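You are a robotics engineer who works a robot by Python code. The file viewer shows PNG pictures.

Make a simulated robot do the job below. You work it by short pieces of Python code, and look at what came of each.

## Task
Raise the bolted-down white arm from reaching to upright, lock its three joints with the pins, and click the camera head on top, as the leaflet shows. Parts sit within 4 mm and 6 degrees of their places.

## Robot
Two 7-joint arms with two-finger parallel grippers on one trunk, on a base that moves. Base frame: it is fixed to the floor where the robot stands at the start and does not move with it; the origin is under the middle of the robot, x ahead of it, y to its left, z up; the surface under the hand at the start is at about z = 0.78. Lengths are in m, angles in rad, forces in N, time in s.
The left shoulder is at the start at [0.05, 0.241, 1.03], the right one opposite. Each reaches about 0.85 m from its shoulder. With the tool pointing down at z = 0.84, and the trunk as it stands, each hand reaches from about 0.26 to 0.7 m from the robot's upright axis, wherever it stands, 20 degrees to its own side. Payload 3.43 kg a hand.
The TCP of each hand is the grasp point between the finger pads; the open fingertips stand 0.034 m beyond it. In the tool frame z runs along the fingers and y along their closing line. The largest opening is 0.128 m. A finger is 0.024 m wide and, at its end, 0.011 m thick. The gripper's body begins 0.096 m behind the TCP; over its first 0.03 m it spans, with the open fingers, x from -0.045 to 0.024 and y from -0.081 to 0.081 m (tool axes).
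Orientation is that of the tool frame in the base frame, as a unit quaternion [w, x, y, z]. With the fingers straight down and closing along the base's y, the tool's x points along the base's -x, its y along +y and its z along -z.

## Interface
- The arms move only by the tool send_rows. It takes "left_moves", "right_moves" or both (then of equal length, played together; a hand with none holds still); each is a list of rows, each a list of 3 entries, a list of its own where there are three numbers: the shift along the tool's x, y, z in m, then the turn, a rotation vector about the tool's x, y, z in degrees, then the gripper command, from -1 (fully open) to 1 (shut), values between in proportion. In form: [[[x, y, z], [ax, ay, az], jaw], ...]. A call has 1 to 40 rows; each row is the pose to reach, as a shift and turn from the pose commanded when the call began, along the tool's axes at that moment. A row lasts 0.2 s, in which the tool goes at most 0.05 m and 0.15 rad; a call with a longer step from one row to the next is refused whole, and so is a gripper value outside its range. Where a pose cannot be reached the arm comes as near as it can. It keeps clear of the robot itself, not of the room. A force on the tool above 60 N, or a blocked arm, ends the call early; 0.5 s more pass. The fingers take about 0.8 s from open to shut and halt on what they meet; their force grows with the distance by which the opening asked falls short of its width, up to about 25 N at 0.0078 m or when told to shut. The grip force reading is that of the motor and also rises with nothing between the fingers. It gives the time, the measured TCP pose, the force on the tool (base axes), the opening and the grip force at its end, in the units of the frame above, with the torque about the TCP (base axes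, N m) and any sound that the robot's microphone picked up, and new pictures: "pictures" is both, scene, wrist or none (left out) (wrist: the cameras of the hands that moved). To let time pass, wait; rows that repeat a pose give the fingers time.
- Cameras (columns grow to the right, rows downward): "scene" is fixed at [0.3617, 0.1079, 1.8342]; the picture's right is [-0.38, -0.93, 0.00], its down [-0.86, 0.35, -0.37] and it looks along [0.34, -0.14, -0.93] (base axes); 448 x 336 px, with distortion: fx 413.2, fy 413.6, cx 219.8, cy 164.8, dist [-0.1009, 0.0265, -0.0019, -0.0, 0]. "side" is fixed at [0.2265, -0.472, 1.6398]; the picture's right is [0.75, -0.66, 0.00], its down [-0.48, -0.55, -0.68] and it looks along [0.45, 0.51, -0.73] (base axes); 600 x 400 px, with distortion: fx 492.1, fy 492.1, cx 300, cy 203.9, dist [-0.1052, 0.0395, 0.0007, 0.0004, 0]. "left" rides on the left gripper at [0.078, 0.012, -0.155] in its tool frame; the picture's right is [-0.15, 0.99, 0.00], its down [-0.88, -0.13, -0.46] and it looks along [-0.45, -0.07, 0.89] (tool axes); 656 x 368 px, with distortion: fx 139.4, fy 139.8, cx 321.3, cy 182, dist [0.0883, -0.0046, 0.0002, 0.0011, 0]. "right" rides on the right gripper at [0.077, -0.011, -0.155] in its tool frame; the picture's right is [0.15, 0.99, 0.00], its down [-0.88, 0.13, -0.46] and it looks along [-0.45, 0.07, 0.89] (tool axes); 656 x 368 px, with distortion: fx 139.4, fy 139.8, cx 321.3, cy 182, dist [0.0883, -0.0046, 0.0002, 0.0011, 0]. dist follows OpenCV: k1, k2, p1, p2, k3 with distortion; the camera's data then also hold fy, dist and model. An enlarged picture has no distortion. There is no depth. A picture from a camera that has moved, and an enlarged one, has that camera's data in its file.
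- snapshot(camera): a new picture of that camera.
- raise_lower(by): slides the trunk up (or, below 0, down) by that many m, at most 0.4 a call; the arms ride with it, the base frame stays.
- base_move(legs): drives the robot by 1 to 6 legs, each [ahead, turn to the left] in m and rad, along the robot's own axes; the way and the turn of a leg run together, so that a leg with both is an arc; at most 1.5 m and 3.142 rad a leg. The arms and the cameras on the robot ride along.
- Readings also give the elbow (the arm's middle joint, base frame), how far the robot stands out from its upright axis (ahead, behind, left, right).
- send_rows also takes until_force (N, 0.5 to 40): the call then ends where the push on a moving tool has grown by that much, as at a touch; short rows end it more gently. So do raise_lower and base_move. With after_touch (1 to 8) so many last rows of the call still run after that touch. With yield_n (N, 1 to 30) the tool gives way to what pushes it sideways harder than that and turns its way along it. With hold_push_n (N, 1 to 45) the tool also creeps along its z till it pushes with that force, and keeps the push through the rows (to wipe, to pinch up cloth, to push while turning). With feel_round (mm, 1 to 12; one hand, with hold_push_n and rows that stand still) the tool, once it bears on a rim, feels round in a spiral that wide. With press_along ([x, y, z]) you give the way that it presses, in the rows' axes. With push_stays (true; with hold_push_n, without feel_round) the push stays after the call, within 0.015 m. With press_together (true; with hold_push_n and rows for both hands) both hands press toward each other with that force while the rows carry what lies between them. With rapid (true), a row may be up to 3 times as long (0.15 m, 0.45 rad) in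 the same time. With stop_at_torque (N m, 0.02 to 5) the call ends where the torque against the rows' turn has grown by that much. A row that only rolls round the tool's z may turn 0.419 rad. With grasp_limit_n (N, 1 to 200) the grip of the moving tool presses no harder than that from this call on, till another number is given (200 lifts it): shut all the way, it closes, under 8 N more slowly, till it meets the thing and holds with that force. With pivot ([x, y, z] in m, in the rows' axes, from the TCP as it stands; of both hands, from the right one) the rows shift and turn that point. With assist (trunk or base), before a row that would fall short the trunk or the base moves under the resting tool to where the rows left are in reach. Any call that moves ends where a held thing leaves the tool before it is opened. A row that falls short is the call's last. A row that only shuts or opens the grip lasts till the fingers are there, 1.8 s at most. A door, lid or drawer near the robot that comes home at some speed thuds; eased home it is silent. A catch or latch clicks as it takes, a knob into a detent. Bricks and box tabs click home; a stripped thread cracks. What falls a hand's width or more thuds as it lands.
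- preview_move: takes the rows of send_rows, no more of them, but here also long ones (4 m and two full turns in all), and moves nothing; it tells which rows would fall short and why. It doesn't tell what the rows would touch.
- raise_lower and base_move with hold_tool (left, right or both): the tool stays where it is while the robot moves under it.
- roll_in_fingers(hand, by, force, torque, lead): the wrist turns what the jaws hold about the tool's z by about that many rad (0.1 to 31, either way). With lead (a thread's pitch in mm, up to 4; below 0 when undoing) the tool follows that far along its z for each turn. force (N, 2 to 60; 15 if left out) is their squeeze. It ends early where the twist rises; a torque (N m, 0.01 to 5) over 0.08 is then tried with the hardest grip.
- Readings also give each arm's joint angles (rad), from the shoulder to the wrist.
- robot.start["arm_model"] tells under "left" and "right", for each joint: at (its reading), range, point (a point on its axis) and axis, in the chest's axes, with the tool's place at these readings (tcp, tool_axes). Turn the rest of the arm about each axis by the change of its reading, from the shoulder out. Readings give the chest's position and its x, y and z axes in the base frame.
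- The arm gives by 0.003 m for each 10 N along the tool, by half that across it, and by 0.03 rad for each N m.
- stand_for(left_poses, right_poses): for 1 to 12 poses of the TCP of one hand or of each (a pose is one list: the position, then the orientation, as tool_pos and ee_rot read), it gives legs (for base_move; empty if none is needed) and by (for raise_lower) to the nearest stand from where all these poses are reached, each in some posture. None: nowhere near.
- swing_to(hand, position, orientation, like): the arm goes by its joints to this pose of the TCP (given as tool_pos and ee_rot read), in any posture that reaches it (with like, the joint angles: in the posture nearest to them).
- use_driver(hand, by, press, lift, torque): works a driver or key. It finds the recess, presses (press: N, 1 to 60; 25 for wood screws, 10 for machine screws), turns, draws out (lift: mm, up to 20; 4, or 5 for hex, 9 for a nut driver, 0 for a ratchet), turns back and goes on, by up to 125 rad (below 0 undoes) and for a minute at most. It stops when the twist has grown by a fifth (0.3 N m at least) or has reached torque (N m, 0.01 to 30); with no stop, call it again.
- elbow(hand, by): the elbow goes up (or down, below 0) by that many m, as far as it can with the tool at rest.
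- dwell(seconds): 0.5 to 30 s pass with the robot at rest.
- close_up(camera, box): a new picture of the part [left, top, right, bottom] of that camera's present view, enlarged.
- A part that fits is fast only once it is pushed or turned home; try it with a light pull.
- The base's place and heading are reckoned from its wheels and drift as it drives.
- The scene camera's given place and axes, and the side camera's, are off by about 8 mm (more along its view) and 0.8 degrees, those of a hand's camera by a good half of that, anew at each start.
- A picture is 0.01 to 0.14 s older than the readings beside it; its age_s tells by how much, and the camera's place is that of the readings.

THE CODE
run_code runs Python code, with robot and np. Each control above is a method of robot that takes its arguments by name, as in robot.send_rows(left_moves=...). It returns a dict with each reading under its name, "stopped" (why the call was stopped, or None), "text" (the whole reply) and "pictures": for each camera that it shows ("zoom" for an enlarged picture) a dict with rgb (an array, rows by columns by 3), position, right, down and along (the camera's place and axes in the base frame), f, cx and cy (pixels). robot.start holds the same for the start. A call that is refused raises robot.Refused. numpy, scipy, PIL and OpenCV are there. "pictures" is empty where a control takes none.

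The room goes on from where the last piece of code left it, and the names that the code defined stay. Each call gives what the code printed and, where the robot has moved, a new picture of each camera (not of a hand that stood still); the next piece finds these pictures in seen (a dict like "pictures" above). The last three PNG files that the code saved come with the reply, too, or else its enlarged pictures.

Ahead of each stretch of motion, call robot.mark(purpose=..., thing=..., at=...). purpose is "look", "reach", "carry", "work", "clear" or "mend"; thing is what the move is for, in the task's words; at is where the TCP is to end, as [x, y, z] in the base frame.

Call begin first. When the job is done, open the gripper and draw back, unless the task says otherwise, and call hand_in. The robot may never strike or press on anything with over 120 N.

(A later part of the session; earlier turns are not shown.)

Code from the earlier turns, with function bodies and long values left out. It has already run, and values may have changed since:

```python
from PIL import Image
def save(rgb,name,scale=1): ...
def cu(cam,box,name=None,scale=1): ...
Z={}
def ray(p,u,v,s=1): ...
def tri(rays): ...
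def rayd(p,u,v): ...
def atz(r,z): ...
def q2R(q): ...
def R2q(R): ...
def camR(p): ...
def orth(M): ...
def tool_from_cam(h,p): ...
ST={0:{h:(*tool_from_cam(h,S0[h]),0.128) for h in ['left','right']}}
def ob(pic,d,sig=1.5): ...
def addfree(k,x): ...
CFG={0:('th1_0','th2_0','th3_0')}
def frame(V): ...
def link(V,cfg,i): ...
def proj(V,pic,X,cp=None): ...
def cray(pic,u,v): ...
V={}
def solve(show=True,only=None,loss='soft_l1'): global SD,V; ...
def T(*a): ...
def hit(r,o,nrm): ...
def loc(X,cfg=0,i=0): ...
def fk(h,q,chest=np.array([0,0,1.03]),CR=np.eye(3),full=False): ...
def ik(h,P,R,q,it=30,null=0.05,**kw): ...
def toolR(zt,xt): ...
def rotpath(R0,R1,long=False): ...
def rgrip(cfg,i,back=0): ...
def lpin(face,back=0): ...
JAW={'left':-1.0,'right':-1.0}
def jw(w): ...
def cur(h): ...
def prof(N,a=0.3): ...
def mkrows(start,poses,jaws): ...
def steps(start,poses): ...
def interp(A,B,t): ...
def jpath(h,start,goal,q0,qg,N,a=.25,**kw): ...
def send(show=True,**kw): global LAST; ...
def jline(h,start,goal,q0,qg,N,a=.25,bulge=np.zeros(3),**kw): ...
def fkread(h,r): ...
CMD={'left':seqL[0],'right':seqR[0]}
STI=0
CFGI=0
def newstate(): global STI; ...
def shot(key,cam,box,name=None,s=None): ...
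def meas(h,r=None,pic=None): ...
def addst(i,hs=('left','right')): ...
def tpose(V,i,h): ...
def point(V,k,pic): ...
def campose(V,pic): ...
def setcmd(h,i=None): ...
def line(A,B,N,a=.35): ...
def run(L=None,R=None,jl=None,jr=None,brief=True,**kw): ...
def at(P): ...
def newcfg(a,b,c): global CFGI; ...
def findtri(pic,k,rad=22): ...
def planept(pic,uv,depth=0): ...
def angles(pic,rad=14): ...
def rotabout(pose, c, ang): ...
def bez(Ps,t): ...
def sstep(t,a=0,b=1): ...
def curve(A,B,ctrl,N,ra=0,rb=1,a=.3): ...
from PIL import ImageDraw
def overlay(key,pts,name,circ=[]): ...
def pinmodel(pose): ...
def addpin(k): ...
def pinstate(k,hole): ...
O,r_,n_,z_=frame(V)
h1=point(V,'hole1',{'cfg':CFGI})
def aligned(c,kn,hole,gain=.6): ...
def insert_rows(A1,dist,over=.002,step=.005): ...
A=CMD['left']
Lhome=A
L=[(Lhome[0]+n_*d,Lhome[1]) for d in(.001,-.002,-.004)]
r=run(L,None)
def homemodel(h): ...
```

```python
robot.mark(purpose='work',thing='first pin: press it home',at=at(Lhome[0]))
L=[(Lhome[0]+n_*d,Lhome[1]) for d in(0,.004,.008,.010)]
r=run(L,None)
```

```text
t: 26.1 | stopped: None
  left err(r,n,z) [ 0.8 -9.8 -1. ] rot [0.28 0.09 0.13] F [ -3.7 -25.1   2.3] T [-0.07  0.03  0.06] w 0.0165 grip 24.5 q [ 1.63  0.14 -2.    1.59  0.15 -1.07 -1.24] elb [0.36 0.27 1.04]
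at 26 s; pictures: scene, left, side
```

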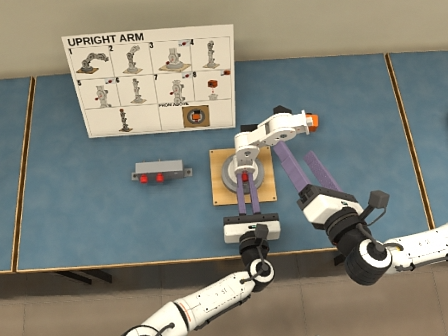

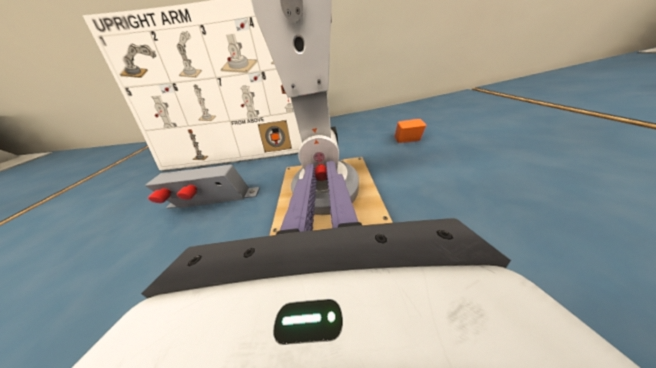

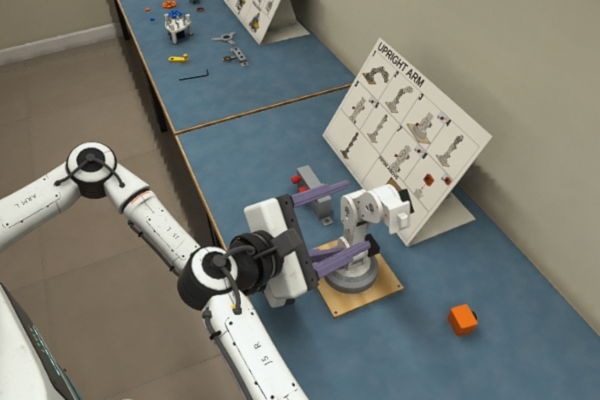

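```python
robot.mark(purpose='clear',thing='first pin',at=at(Lhome[0]))
r=run([(Lhome[0]+n_*.004,Lhome[1]),Lhome,Lhome],None,[1,1,jw(.031)])
def torack(B,N=17,back=.04,zwin=(.4,.78)):
    A=CMD['left'];d=B[0]-A[0];out=[]
    for i in range(1,N+1):
        t=i/N
        P=A[0]+n_*(-back*sstep(t,0,.3)+(back+d@n_)*sstep(t,.62,1))+r_*(d@r_)*sstep(t,.18,.76)+z_*d[2]*sstep(t,*zwin)
        out.append((P,interp(A,B,sstep(t,.2,.75))[1]))
    return out
O,r_,n_,z_=frame(V);t2,t3=V['th2_0'],V['th3_0'];t1=V['th1_2']
F={k:point(V,'pin'+k,None)+n_*0.02 for k in 'ABC'}
gL=lpin(F['B']-r_*.0006);gR=rgrip((t1,t2,t3),2)
L=torack(gL,zwin=(.4,.76))+[gL]
A=CMD['right'];R=[A]*7+curve(A,gR,[gR[0]-gR[1][:,2]*.075,gR[0]-gR[1][:,2]*.05],10)+[gR]
for p in R[7:]: print(loc(p[0]+p[1][:,2]*.034,(t1,t2,t3),2).round(0))
print(robot.preview_move(left_moves=mkrows(CMD['left'],L,JAW['left']),right_moves=mkrows(CMD['right'],R,JAW['right']))['text'])
robot.mark(purpose='reach',thing='white arm (middle link) and second pin',at=at(gR[0]))
r=run(L,R,[jw(.031)]*17+[1],[jw(.085)]*13+[jw(w) for w in (.08,.075,.07,.065,.044)])
newstate()
shot('l10','left',[250,122,390,200],'a.png');shot('r10','right',[250,90,400,230],'b.png');shot('d10','side',[295,185,440,320],'c.png');
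```

```text
t: 27.1 | stopped: None
  left err(r,n,z) [ 0.9  0.1 -0.5] rot [0.19 0.26 0.08] F [ 0.1 -0.6  0.6] T [ 0.04 -0.02 -0.03] w 0.0315 grip 0.1 q [ 1.63  0.14 -1.99  1.6   0.15 -1.08 -1.24] elb [0.36 0.27 1.04]
[  1. -37. 122.]
[  1. -36. 115.]
[  0. -33. 107.]
[  0. -28.  99.]
[  0. -20.  92.]
[  0. -10.  85.]
[ 0.  2. 79.]
[ 0. 15. 72.]
[ 0. 27. 67.]
[-0. 31. 65.]
[-0. 31. 65.]
every row is in reach
t: 31.4 | stopped: None
  left err(r,n,z) [ 1.6  0.4 -0.3] rot [0.12 0.2  0.12] F [-0.4  0.5  0. ] T [-0.01  0.02  0.02] w 0.0163 grip 24.7 q [ 1.6   0.58 -2.08  1.49 -0.19 -0.6  -1.09] elb [0.32 0.4  1.03]
  right err(r,n,z) [-1.1 -1.7 -0.9] rot [-0.22  0.1  -0.04] F [-0.3 -0.1 -0.4] T [-0.02  0.03 -0.04] w 0.0504 grip 14.3 q [ 1.6   0.6  -1.33  1.82  0.49 -1.33 -1.13] elb [ 0.32 -0.4   1.05]
at 31 s; pictures: scene, right, left, side, a.png, b.png, c.png
```

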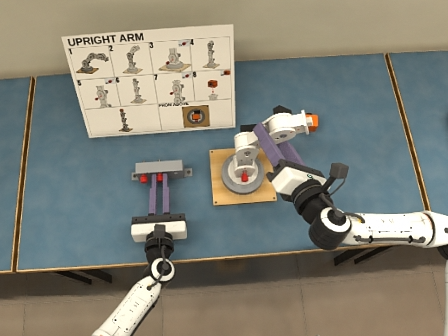

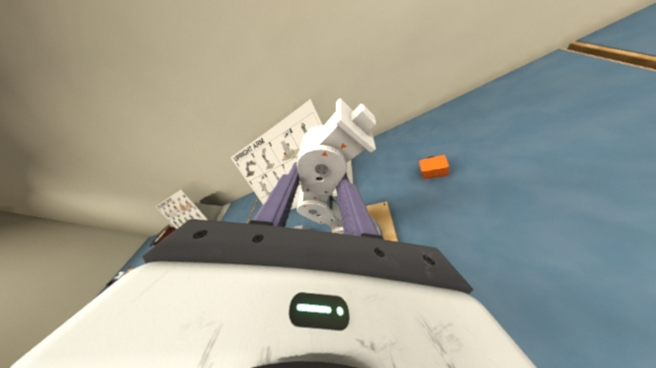

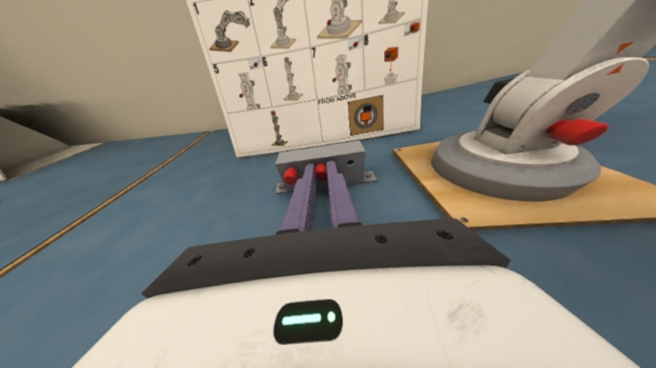

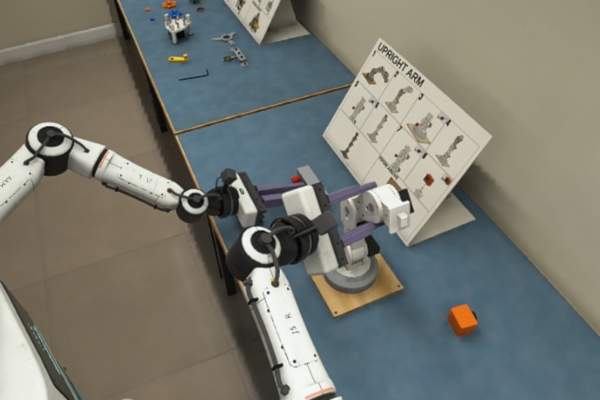

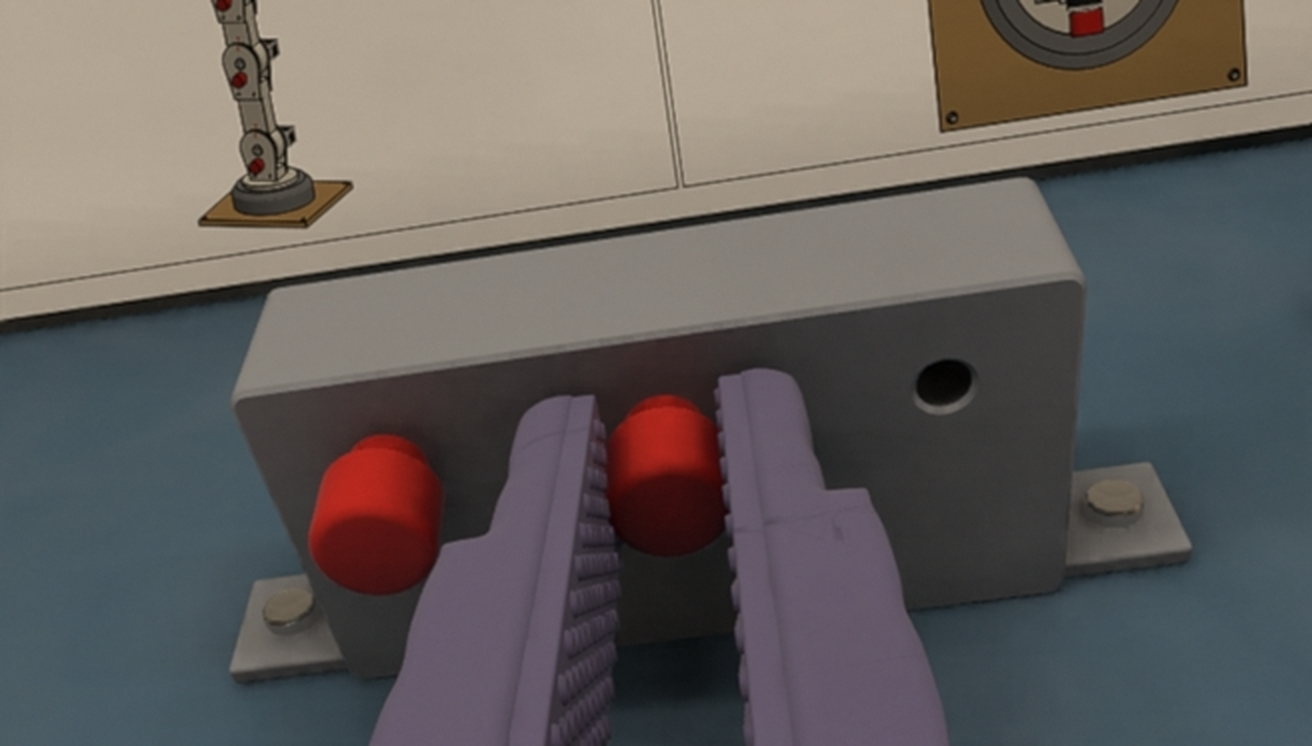

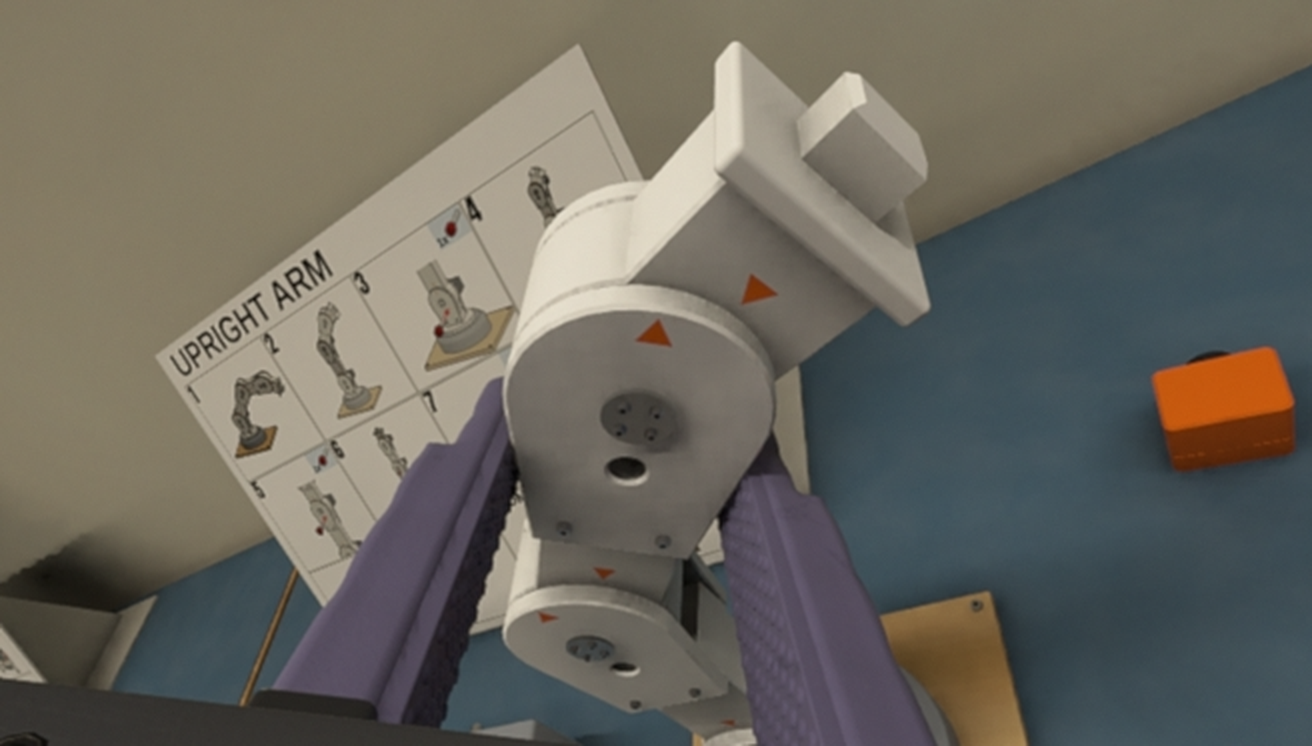

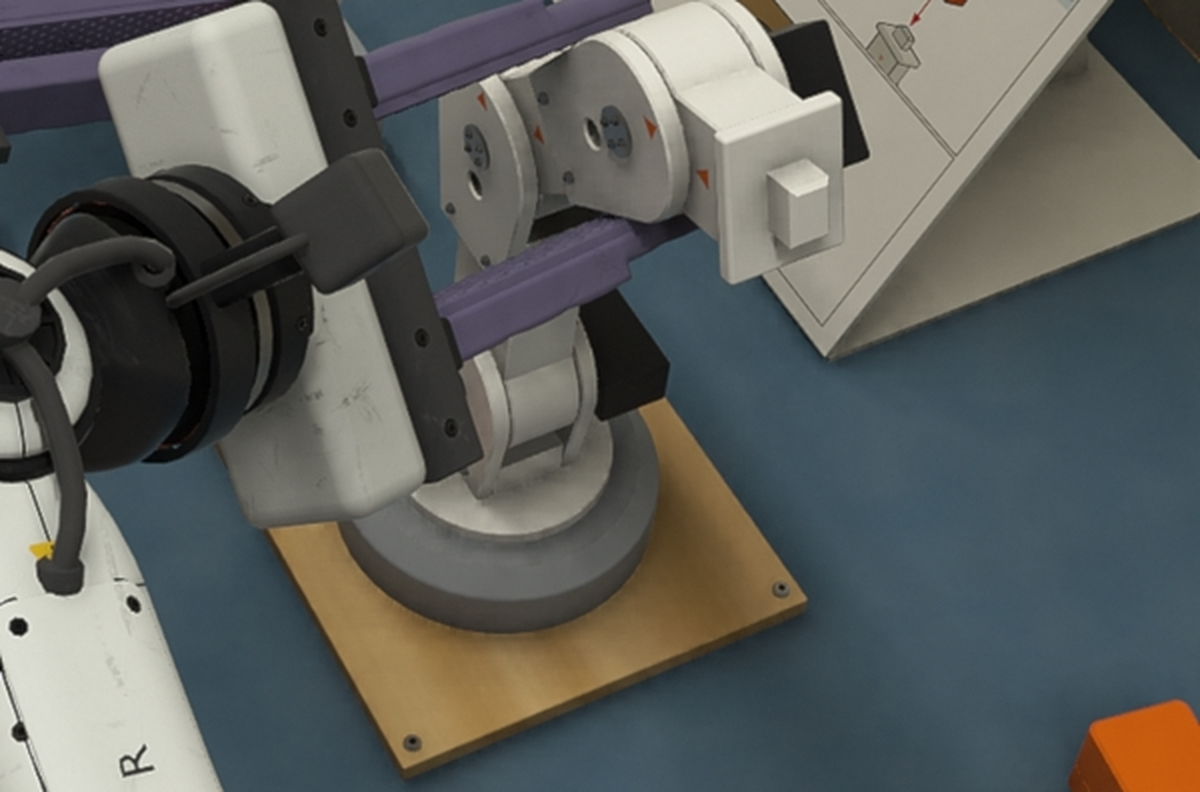

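```python
N=15
R=[rgrip((t1,t2+(np.radians(-1.3)-t2)*t,t3),2) for t in prof(N,.25)]
L=line(CMD['left'],(gL[0]-n_*.07,gL[1]),N,.25)
robot.mark(purpose='work',thing='white arm: raise the middle joint upright',at=at(R[-1][0]))
r=run(L,R,until_force=35)
newstate();newcfg(0,0.5,None)
shot('d11','side',[275,105,420,250],'a.png');p=angles('d11')
def ang12(p):
    a1=np.arctan2(*p['tri2']);h2=np.array([np.sin(a1),np.cos(a1)])*V['L1']*1000;a2=np.arctan2(*(p['tri3']-h2));h3=h2+np.array([np.sin(a2),np.cos(a2)])*V['L2']*1000
    a3=np.arctan2(*(p['tri3b']-h3)) if 'tri3b' in p else np.nan
    print('joint angles',np.degrees([a1,a2-a1,a3-a2]).round(2))
ang12(p)
shot('s11','scene',[215,105,295,185],'b.png');p=angles('s11');
```

```text
t: 35.1 | stopped: None
  left err(r,n,z) [ 0.9  0.8 -0.8] rot [0.04 0.03 0.18] F [-0.4 -0.1  0.5] T [-0.02  0.   -0.02] w 0.0163 grip 24.5 q [ 1.65  0.75 -2.13  1.8  -0.23 -0.74 -1.1 ] elb [0.29 0.44 1.04]
  right err(r,n,z) [-0.  -1.4 -1.3] rot [-0.04  0.06  0.15] F [ 3.7 -1.6 -3.4] T [-0.    0.15 -0.01] w 0.0498 grip 19.7 q [ 1.85  0.2  -1.53  1.4   0.69 -1.58 -1.74] elb [ 0.35 -0.29  1.12]
   tri1 [578.2 758.2] [-0.53 20.88]
   tri1b [597.8 732.6] [ 0.11 32.79]
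   tri2 [598.5 529.3] [ -1.21 140.9 ]
   tri3 [619.8 286.7] [ -1.94 246.04]
   tri3b [670.1 295.5] [ 15.12 253.92]
joint angles [-0.49  0.08 31.21]
   tri2 [482.4 457.4] [ -0.5  141.12]
   tri2b [482.  404.9] [ -0.63 153.42]
   tri3 [511.7 236.2] [ -1.07 246.19]
   tri3b [596.6 179.4] [ 15.25 254.16]
at 35 s; pictures: scene, right, left, side, a.png, b.png
```

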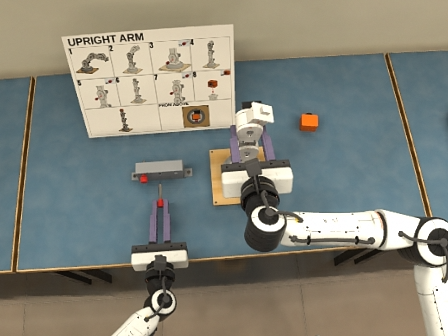

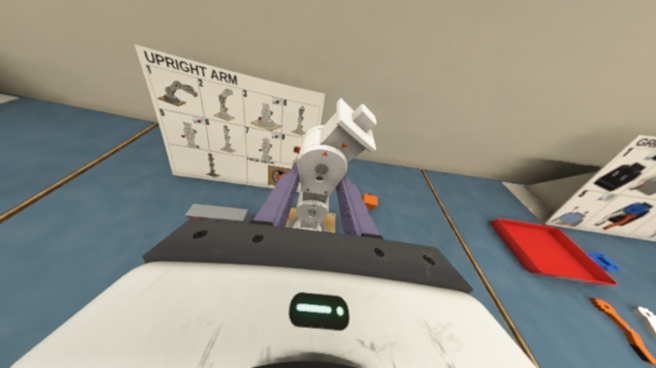

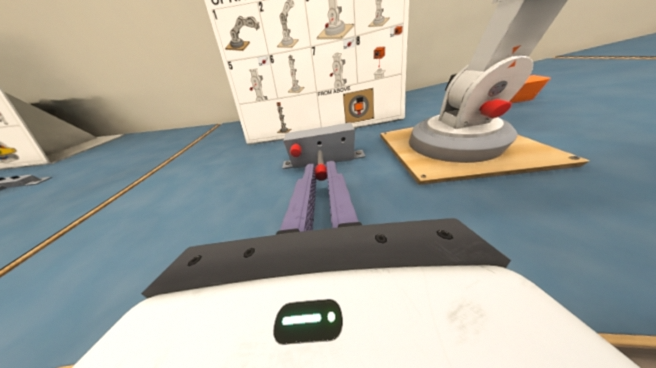

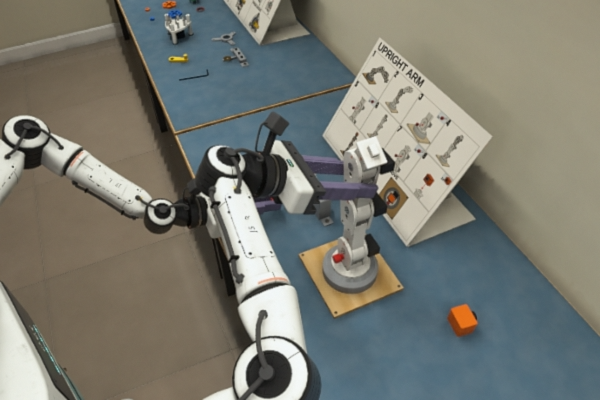

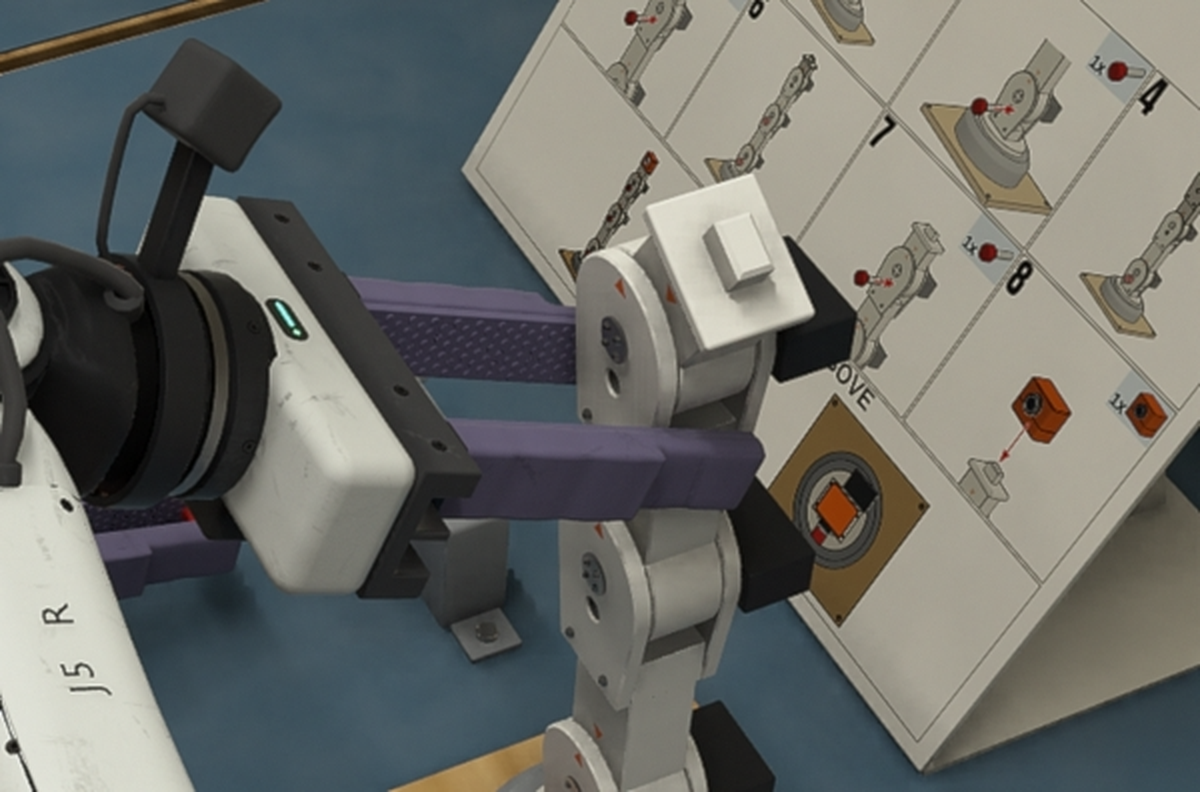

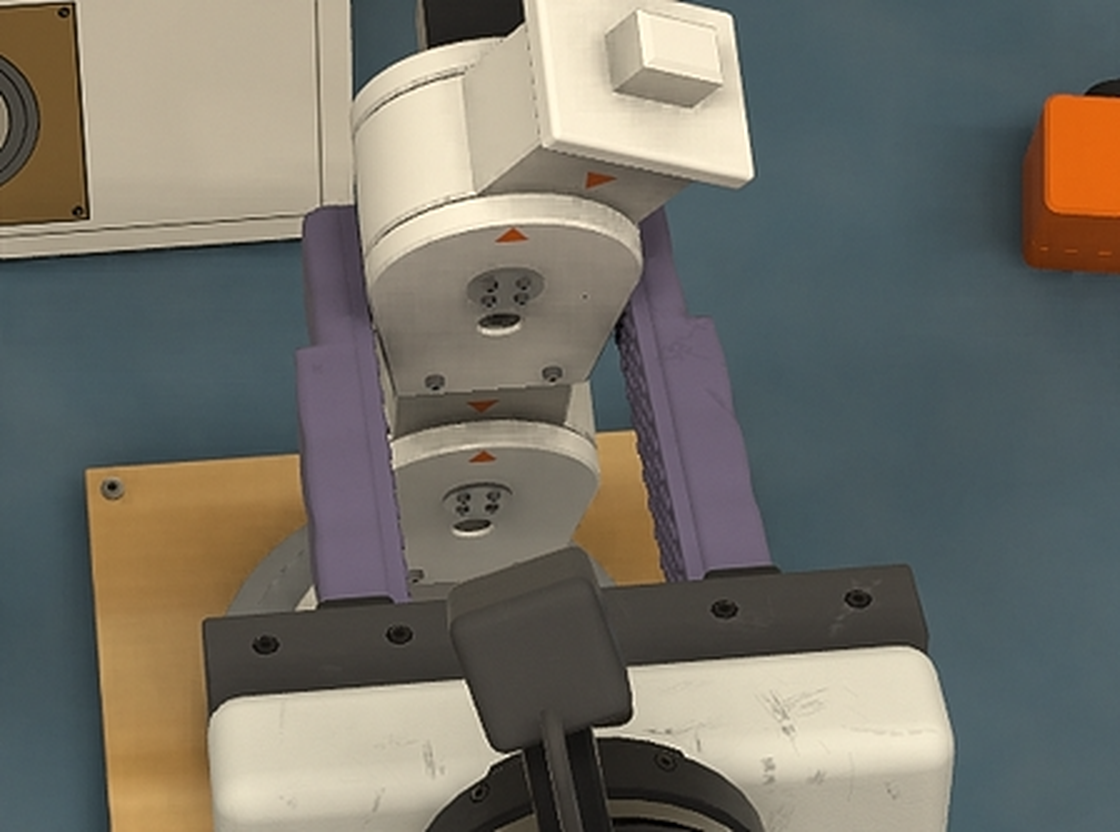

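```python
ob('s11',{'hub3':(505,289),'hole3':(499,324),'cs3l':(435,383),'cs3r':(552,375),'hub2':(478,499),'hole2':(472,528),'scr_bl':(112,488)})
ob('s11',{k:findtri('s11',k) for k in ['tri2','tri2b','tri3','tri3b']},1)
ob('d11',{k:findtri('d11',k) for k in ['tri1','tri1b','tri2','tri3','tri3b']},1.2)
ob('d11',{'hub3':(614,340),'hole3':(613,382),'hub2':(594,573),'hole2':(592,609),'cs2l':(569,632),'cs2r':(602,681),'cs3l':(586,414),'rack_bolt':(485,631)})
solve(only=('o','psi','th','L'))
O,r_,n_,z_=frame(V);t1,t2,t3=[V[k] for k in CFG[CFGI]]
A=CMD['right'];g=(A[0]+r_*.0015-z_*.001,A[1])
robot.mark(purpose='clear',thing='white arm (middle link)',at=at(g[0]))
r=run(None,[g,g],None,[JAW['right'],jw(.07)])
wR=rgrip((t1,t2,t3),3,.075);wR=(wR[0]+r_*.035+z_*.035,wR[1])
A=CMD['right'];R=curve(A,wR,[A[0]-A[1][:,2]*.11,wR[0]-n_*.01-r_*.03-z_*.03],13,.25,1)
h2=point(V,'hole2',{'cfg':CFGI})
A=CMD['left'];B=lpin(h2-r_*.001+z_*.0005,.052);L=[A]*4+curve(A,B,[A[0]-n_*.03+z_*.08+r_*.03,B[0]-n_*.03-z_*.003-r_*.02],15)
Rf=R+[R[-1]]*(len(L)-len(R))
pv=robot.preview_move(left_moves=mkrows(CMD['left'],L+[lpin(h2)],1),right_moves=mkrows(CMD['right'],Rf+[wR],jw(.08)))['text'];print(pv)
if pv.startswith('every'):
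    robot.mark(purpose='carry',thing='second pin, to the middle joint',at=at(lpin(h2)[0]))
    r=run(L,R,None,[jw(.08)])
    newstate();addst(STI,('left',));newcfg(0,0,None)
    shot('l12','left',[268,105,378,190]);shot('s12','scene',[210,128,285,200]);shot('d12','side',[290,150,410,265])
    pm=pinmodel(ST[STI]['left'])
    for k,nm in(('l12','a.png'),('s12','b.png'),('d12','c.png')): overlay(k,pm[0]+[h2],nm,pm[1])
```

```text
rms 0.38675158290500106
ox 670.8±0.4; oy -77.5±0.3; oz 867.2±0.4; psi -16.66±0.08°; L1 120.4±0.2; L2 105.2±0.2; th1_0 47.90±0.09°; th2_0 42.21±0.12°; th3_0 29.90±0.30°; th1_1 3.23±0.10°; th1_2 0.13±0.11°; th1_3 -0.23±0.09°; th2_3 -0.09±0.13°
t: 36.3 | stopped: None
  right err(r,n,z) [ 0.4 -0.9  0.4] rot [0.19 0.16 0.03] F [-0.1 -0.3  0.3] T [0.02 0.04 0.02] w 0.07 grip 0.2 q [ 1.85  0.21 -1.53  1.4   0.69 -1.58 -1.74] elb [ 0.35 -0.28  1.12]
every row is in reach
t: 40.4 | stopped: None
  left err(r,n,z) [ 1.1 -0.3 -1.1] rot [0.11 0.04 0.09] F [ 0.   0.3 -0.3] T [ 0.    0.02 -0.01] w 0.0163 grip 24.8 q [ 1.95  0.24 -1.93  1.9   0.43 -1.19 -1.29] elb [0.34 0.3  1.14]
  right err(r,n,z) [-0.6 -0.4 -1.3] rot [ 0.25  0.11 -0.27] F [ 0.1  0.1 -0.7] T [-0.03 -0.04  0.  ] w 0.0803 grip 0.0 q [ 1.96  0.5  -1.18  1.74  0.85 -1.67 -1.49] elb [ 0.3  -0.37  1.14]
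at 40 s; pictures: scene, right, left, side, a.png, b.png, c.png
```

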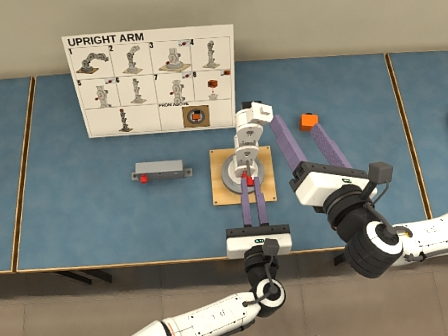

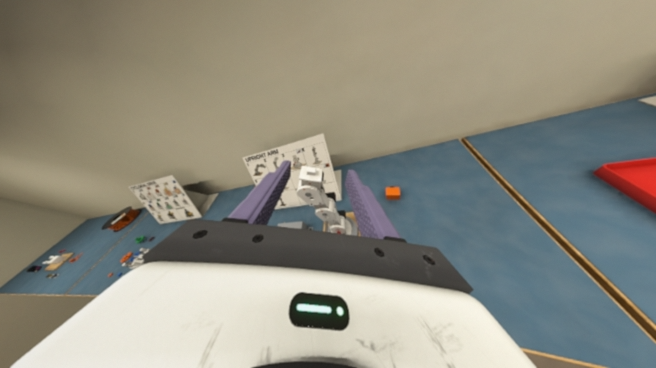

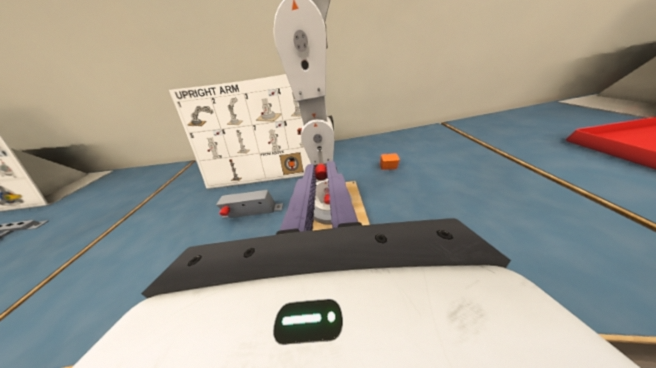

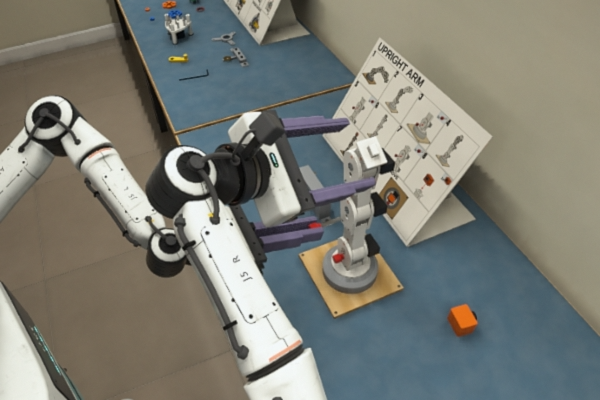

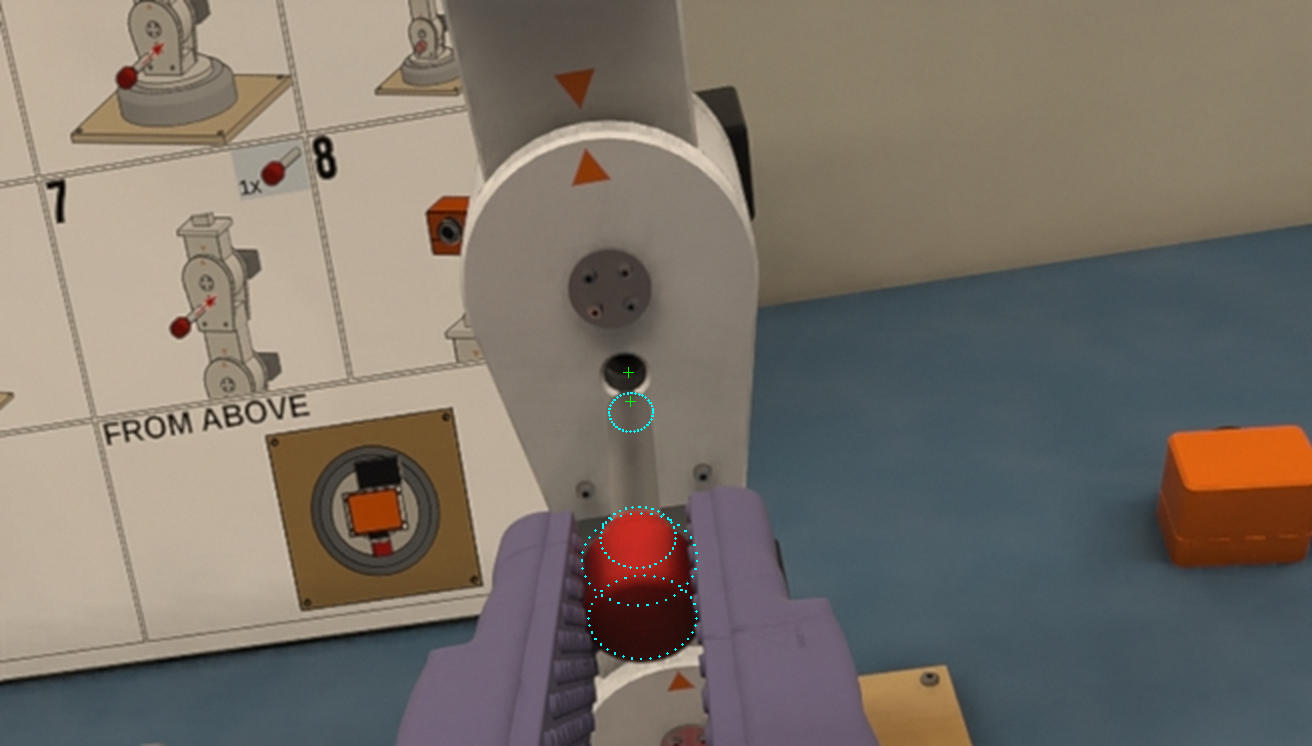

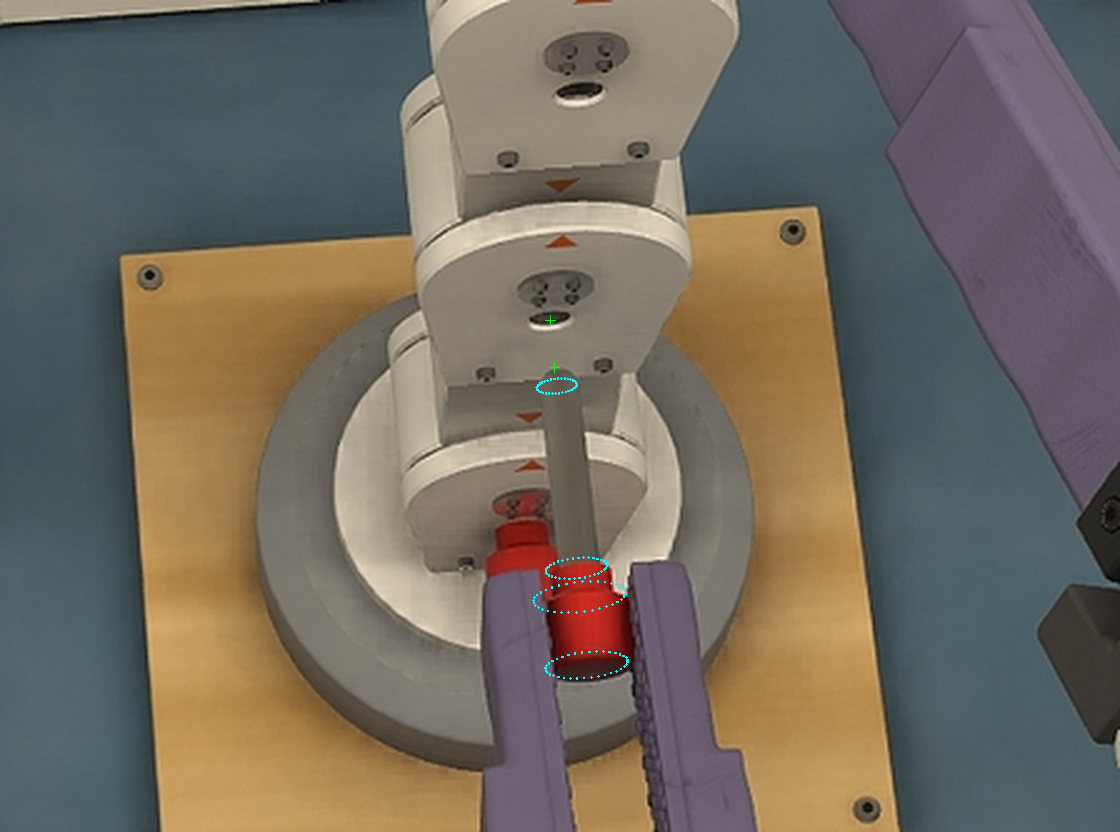

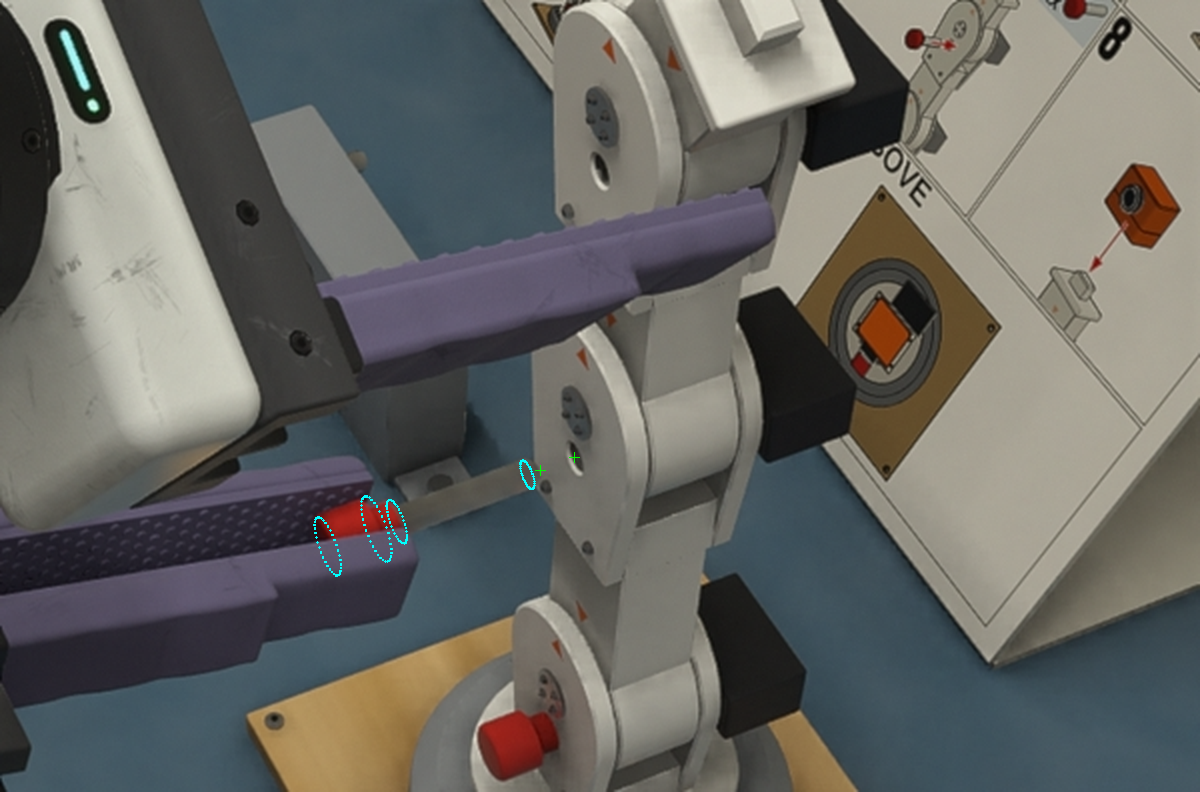

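```python
def crop(key,c,half=70,k=4,lo=None):
    p=Z[key];s=p['s'];im=Image.fromarray(np.asarray(p['rgb']).astype(np.uint8));im=im.resize((int(im.width*s),int(im.height*s)),Image.LANCZOS)
    x0,y0=int(c[0])-half,int(c[1])-half;im=im.crop((x0,y0,x0+2*half,y0+2*half)).resize((2*half*k,2*half*k),Image.BICUBIC)
    a=np.asarray(im).astype(float);l,h=np.percentile(a,[6,97]);im=Image.fromarray(np.clip((a-l)/(h-l)*255,0,255).astype(np.uint8));d=ImageDraw.Draw(im)
    for v in range(0,2*half):
        if (x0+v)%10==0: d.line([(v+.5)*k,0,(v+.5)*k,6],fill=(0,255,0));
        if (x0+v)%20==0: d.text((v*k-6,8),str(x0+v),fill=(0,255,0))
        if (y0+v)%10==0: d.line([0,(v+.5)*k,6,(v+.5)*k],fill=(0,255,0))
        if (y0+v)%20==0: d.text((8,v*k-4),str(y0+v),fill=(0,255,0))
    print(key,'origin',x0,y0,'k',k);return im
def hcat(ims,name):
    W=Image.new('RGB',(sum(i.width for i in ims),max(i.height for i in ims)));x=0
    for i in ims: W.paste(i,(x,0));x+=i.width
    W.save(name)
hcat([crop('l12',(630,400),55),crop('s12',(555,365),55),crop('d12',(540,470),55)],'a.png')
```

```text
l12 origin 575 345 k 4
s12 origin 500 310 k 4
d12 origin 485 415 k 4
at 40 s; pictures: a.png
```

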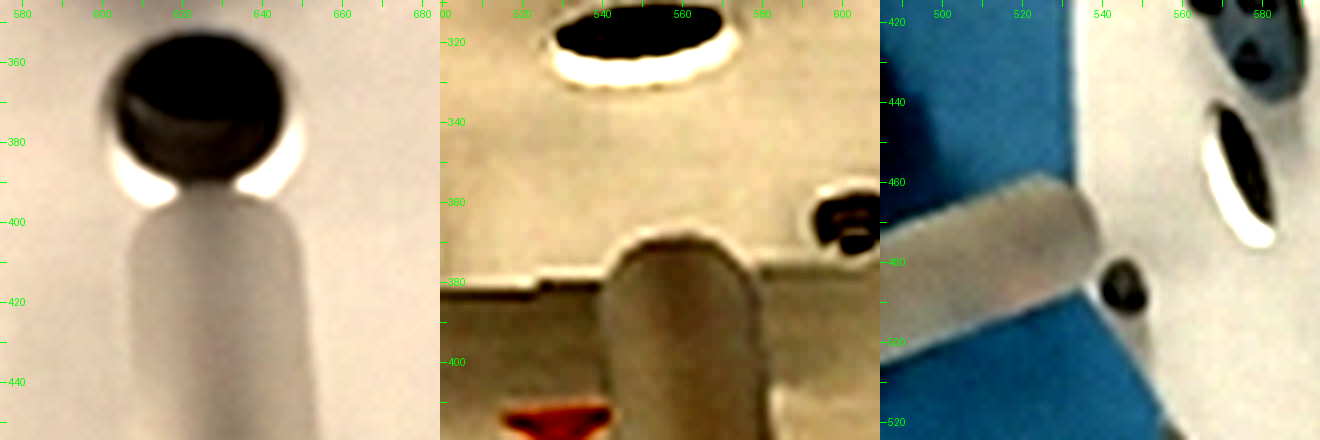

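```python
addpin('pt2')
ob('l12',{('pt2','left'):(629,415),'hole2':(625.5,374),'hub2':(610,289),'cs2l':(586,490),'cs2r':(703,472),'scr_br':(930,678),'tri2':findtri('l12','tri2'),'tri2b':findtri('l12','tri2b'),'tri1':findtri('l12','tri1')})
ob('s12',{('pt2','left'):(559.5,388),'hole2':(550,320.5),'hub2':(555,288),'hub3':(587,53),'hole3':(581,94),'cs2l':(486,375),'cs2r':(603,366),'cs3l':(508,160),'cs3r':(638,150),'scr_bl':(150,276),'scr_br':(793,231),'scr_fr':(866,809),('tip','left',1,-1):(537,570),('tip','left',1,1):(633,563)})
ob('d12',{('pt2','left'):(525.5,474),'hole2':(574.5,458.5),'hub2':(576,412),'hub3':(603,116),'hole3':(600,172),'scr_fl':(274,720),('tip','left',1,-1):(373,477),'tri2':findtri('d12','tri2'),'tri3':findtri('d12','tri3')})
solve(only=('o','psi','th','L',f'Z{STI}left','pt2'))
O,r_,n_,z_=frame(V)
h2=point(V,'hole2',{'cfg':CFGI});c,kn=pinstate('pt2',h2)
```

```text
rms 0.4015642315823883
ox 670.9±0.4; oy -77.4±0.3; oz 867.1±0.4; psi -16.66±0.07°; L1 120.4±0.2; L2 105.2±0.2; th1_0 47.90±0.08°; th2_0 42.20±0.12°; th3_0 29.91±0.30°; th1_1 3.23±0.09°; th1_2 0.10±0.10°; th1_3 -0.26±0.09°; th2_3 -0.09±0.13°; Z12leftp0 -0.1±0.3; Z12left_r0 -0.00±0.05°; Z12leftp1 -0.5±0.3; Z12left_r1 -0.01±0.05°; Z12leftp2 0.2±0.3; Z12left_r2 0.01±0.05°; th1_4 -0.29±0.09°; th2_4 -0.01±0.16°; pt2_0 13.2±0.3; pt2_1 -0.4±0.2; pt2_2 76.2±0.5
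tip centre - hole [  0.298  -14.5502   0.0016] knob [  0.6529 -65.5457  -0.0643] tool-CMD [ 1.496  -0.4386 -0.6889] [0.0276 0.0356 0.1068]
at 40 s; pictures: none, as the robot has not moved
```

```python
A1,dist=aligned(c,kn,h2)
L=insert_rows(A1,dist,over=.006);Lhome=(L[-1][0]-n_*.004,L[-1][1])
robot.mark(purpose='work',thing='second pin: push it home in the middle joint',at=at(Lhome[0]))
r=run(L,None,until_force=20)
newstate()
shot('s13','scene',[210,128,285,200]);shot('d13','side',[290,150,410,265])
overlay('s13',[],'a.png',homemodel(h2));overlay('d13',[],'b.png',homemodel(h2)+homemodel(h1))
```

```text
t: 43.3 | stopped: None
  left err(r,n,z) [ 2.5 -6.2 -1. ] rot [ 0.1  -0.01  0.13] F [ -1.6 -12.   -1.8] T [-0.1  -0.01  0.06] w 0.0163 grip 24.8 q [ 1.9   0.18 -1.93  1.66  0.44 -1.04 -1.36] elb [0.34 0.28 1.12]
at 43 s; pictures: scene, left, side, a.png, b.png
```

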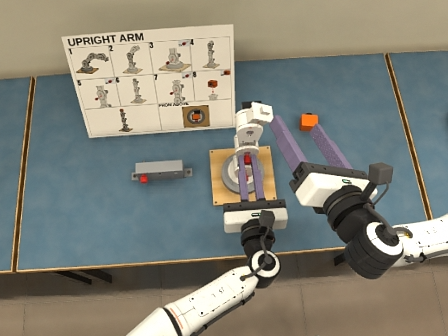

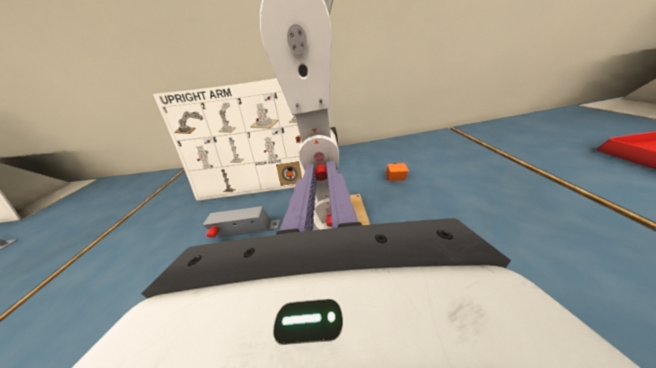

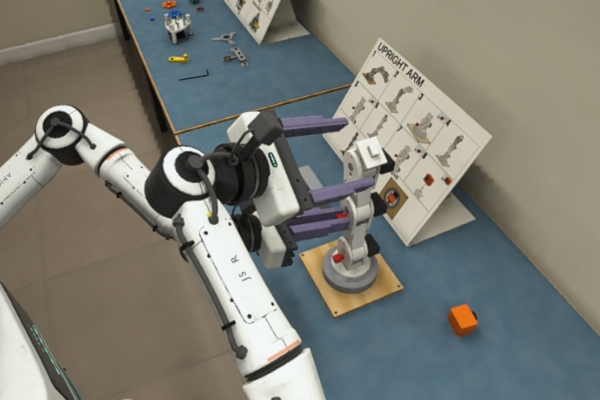

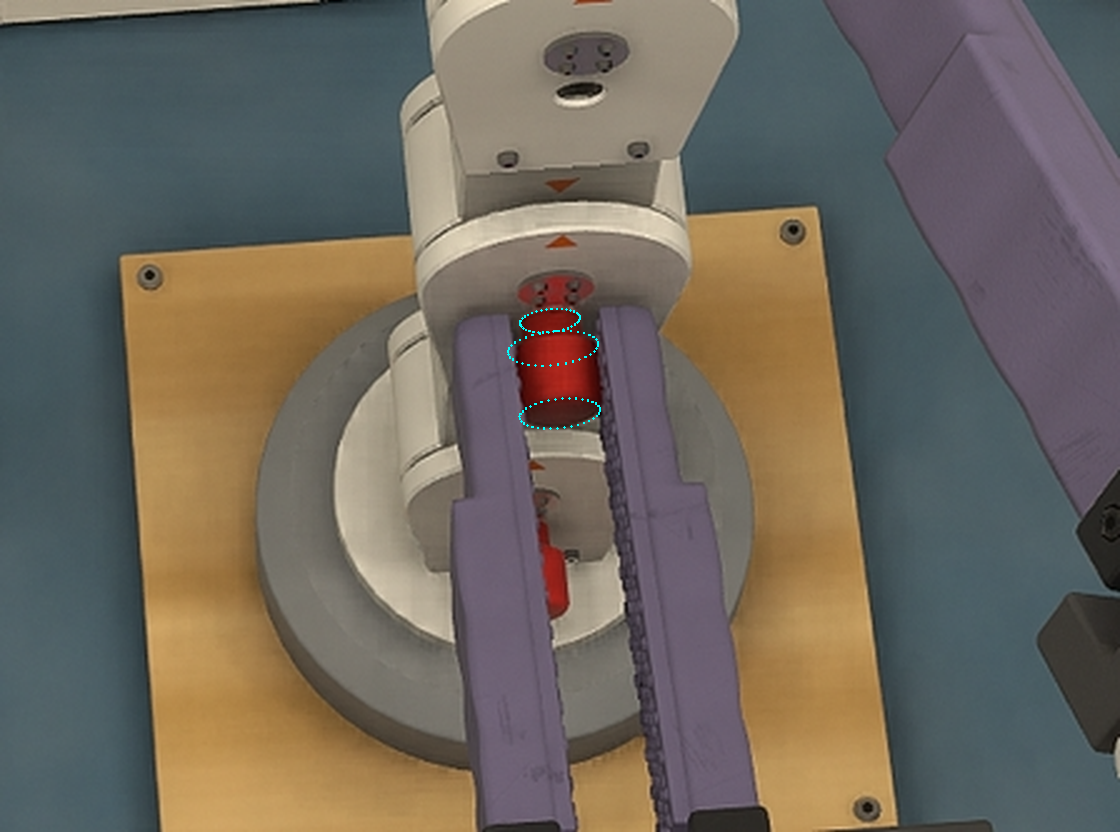

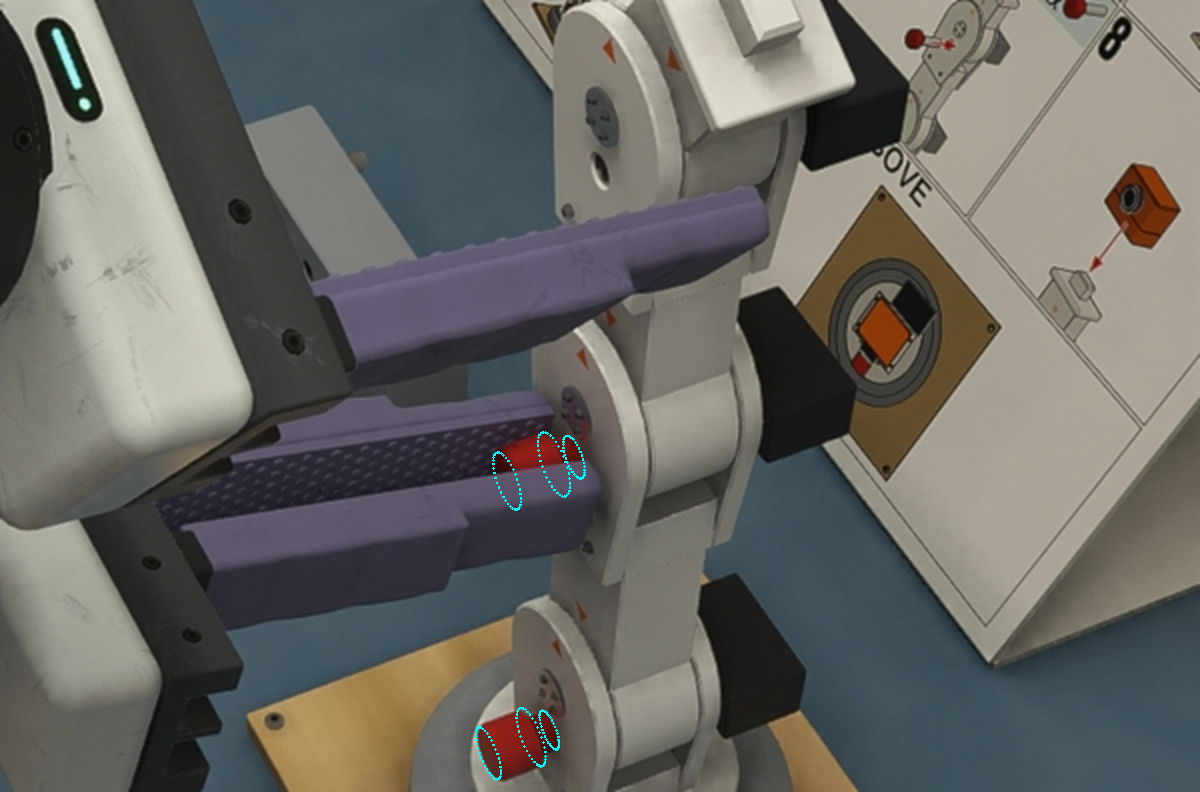

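```python
robot.mark(purpose='clear',thing='second pin',at=at(Lhome[0]))
r=run([Lhome,Lhome],None,[1,jw(.031)])
t1,t2,t3=[V[k] for k in CFG[CFGI]]
F={k:point(V,'pin'+k,None)+n_*0.02 for k in 'ABC'}
gL=lpin(F['A']-r_*.0008);gR=rgrip((t1,t2,t3),3)
L=torack(gL,N=18,zwin=(.22,.76))+[gL]
A=CMD['right'];R=[A]*8+curve(A,gR,[gR[0]-gR[1][:,2]*.075,gR[0]-gR[1][:,2]*.05],10)+[gR]
for p in R[8:]: print(loc(p[0]+p[1][:,2]*.034,(t1,t2,t3),3).round(0))
pv=robot.preview_move(left_moves=mkrows(CMD['left'],L,JAW['left']),right_moves=mkrows(CMD['right'],R,JAW['right']))['text'];print(pv,steps(CMD['left'],L))
if pv.startswith('every'):
    robot.mark(purpose='reach',thing='white arm (top link) and third pin',at=at(gR[0]))
    r=run(L,R,[jw(.031)]*18+[1],[jw(.08)]*14+[jw(w) for w in (.075,.07,.065,.06,.037)])
    newstate()
    shot('l14','left',[250,122,390,200],'a.png');shot('r14','right',[260,130,390,230],'b.png');shot('d14','side',[295,120,410,215],'c.png');
```

```text
t: 44.2 | stopped: None
  left err(r,n,z) [ 3.3 -0.6  1. ] rot [0.11 0.15 0.16] F [ 0.1 -2.4 -0.2] T [ 0.   -0.01  0.05] w 0.0314 grip 0.0 q [ 1.91  0.18 -1.93  1.66  0.44 -1.04 -1.36] elb [0.34 0.28 1.12]
[ 12. -37. 117.]
[  9. -36. 105.]
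[  6. -33.  92.]
[  3. -28.  81.]
[  2. -20.  71.]
[  1. -10.  63.]
[ 0.  2. 56.]
[ 0. 15. 49.]
[ 0. 27. 44.]
[-0. 31. 42.]
[-0. 31. 42.]
every row is in reach (np.float64(0.0435258034791669), np.float64(0.0006349911665896204))
t: 48.8 | stopped: None
  left err(r,n,z) [ 1.5  0.3 -0.7] rot [0.27 0.04 0.07] F [-0.1  1.1 -0.1] T [ 0.   -0.01  0.02] w 0.0164 grip 25.0 q [ 1.59  0.65 -2.05  1.44 -0.24 -0.5  -1.08] elb [0.31 0.42 1.03]
  right err(r,n,z) [-0.4 -2.  -1.6] rot [-0.03 -0.01 -0.15] F [ 0.4 -0.5  0.3] T [ 0.01 -0.01  0.  ] w 0.0458 grip 21.9 q [ 1.83  0.39 -1.28  1.54  0.7  -1.48 -1.48] elb [ 0.33 -0.34  1.11]
at 49 s; pictures: scene, right, left, side, a.png, b.png, c.png
```

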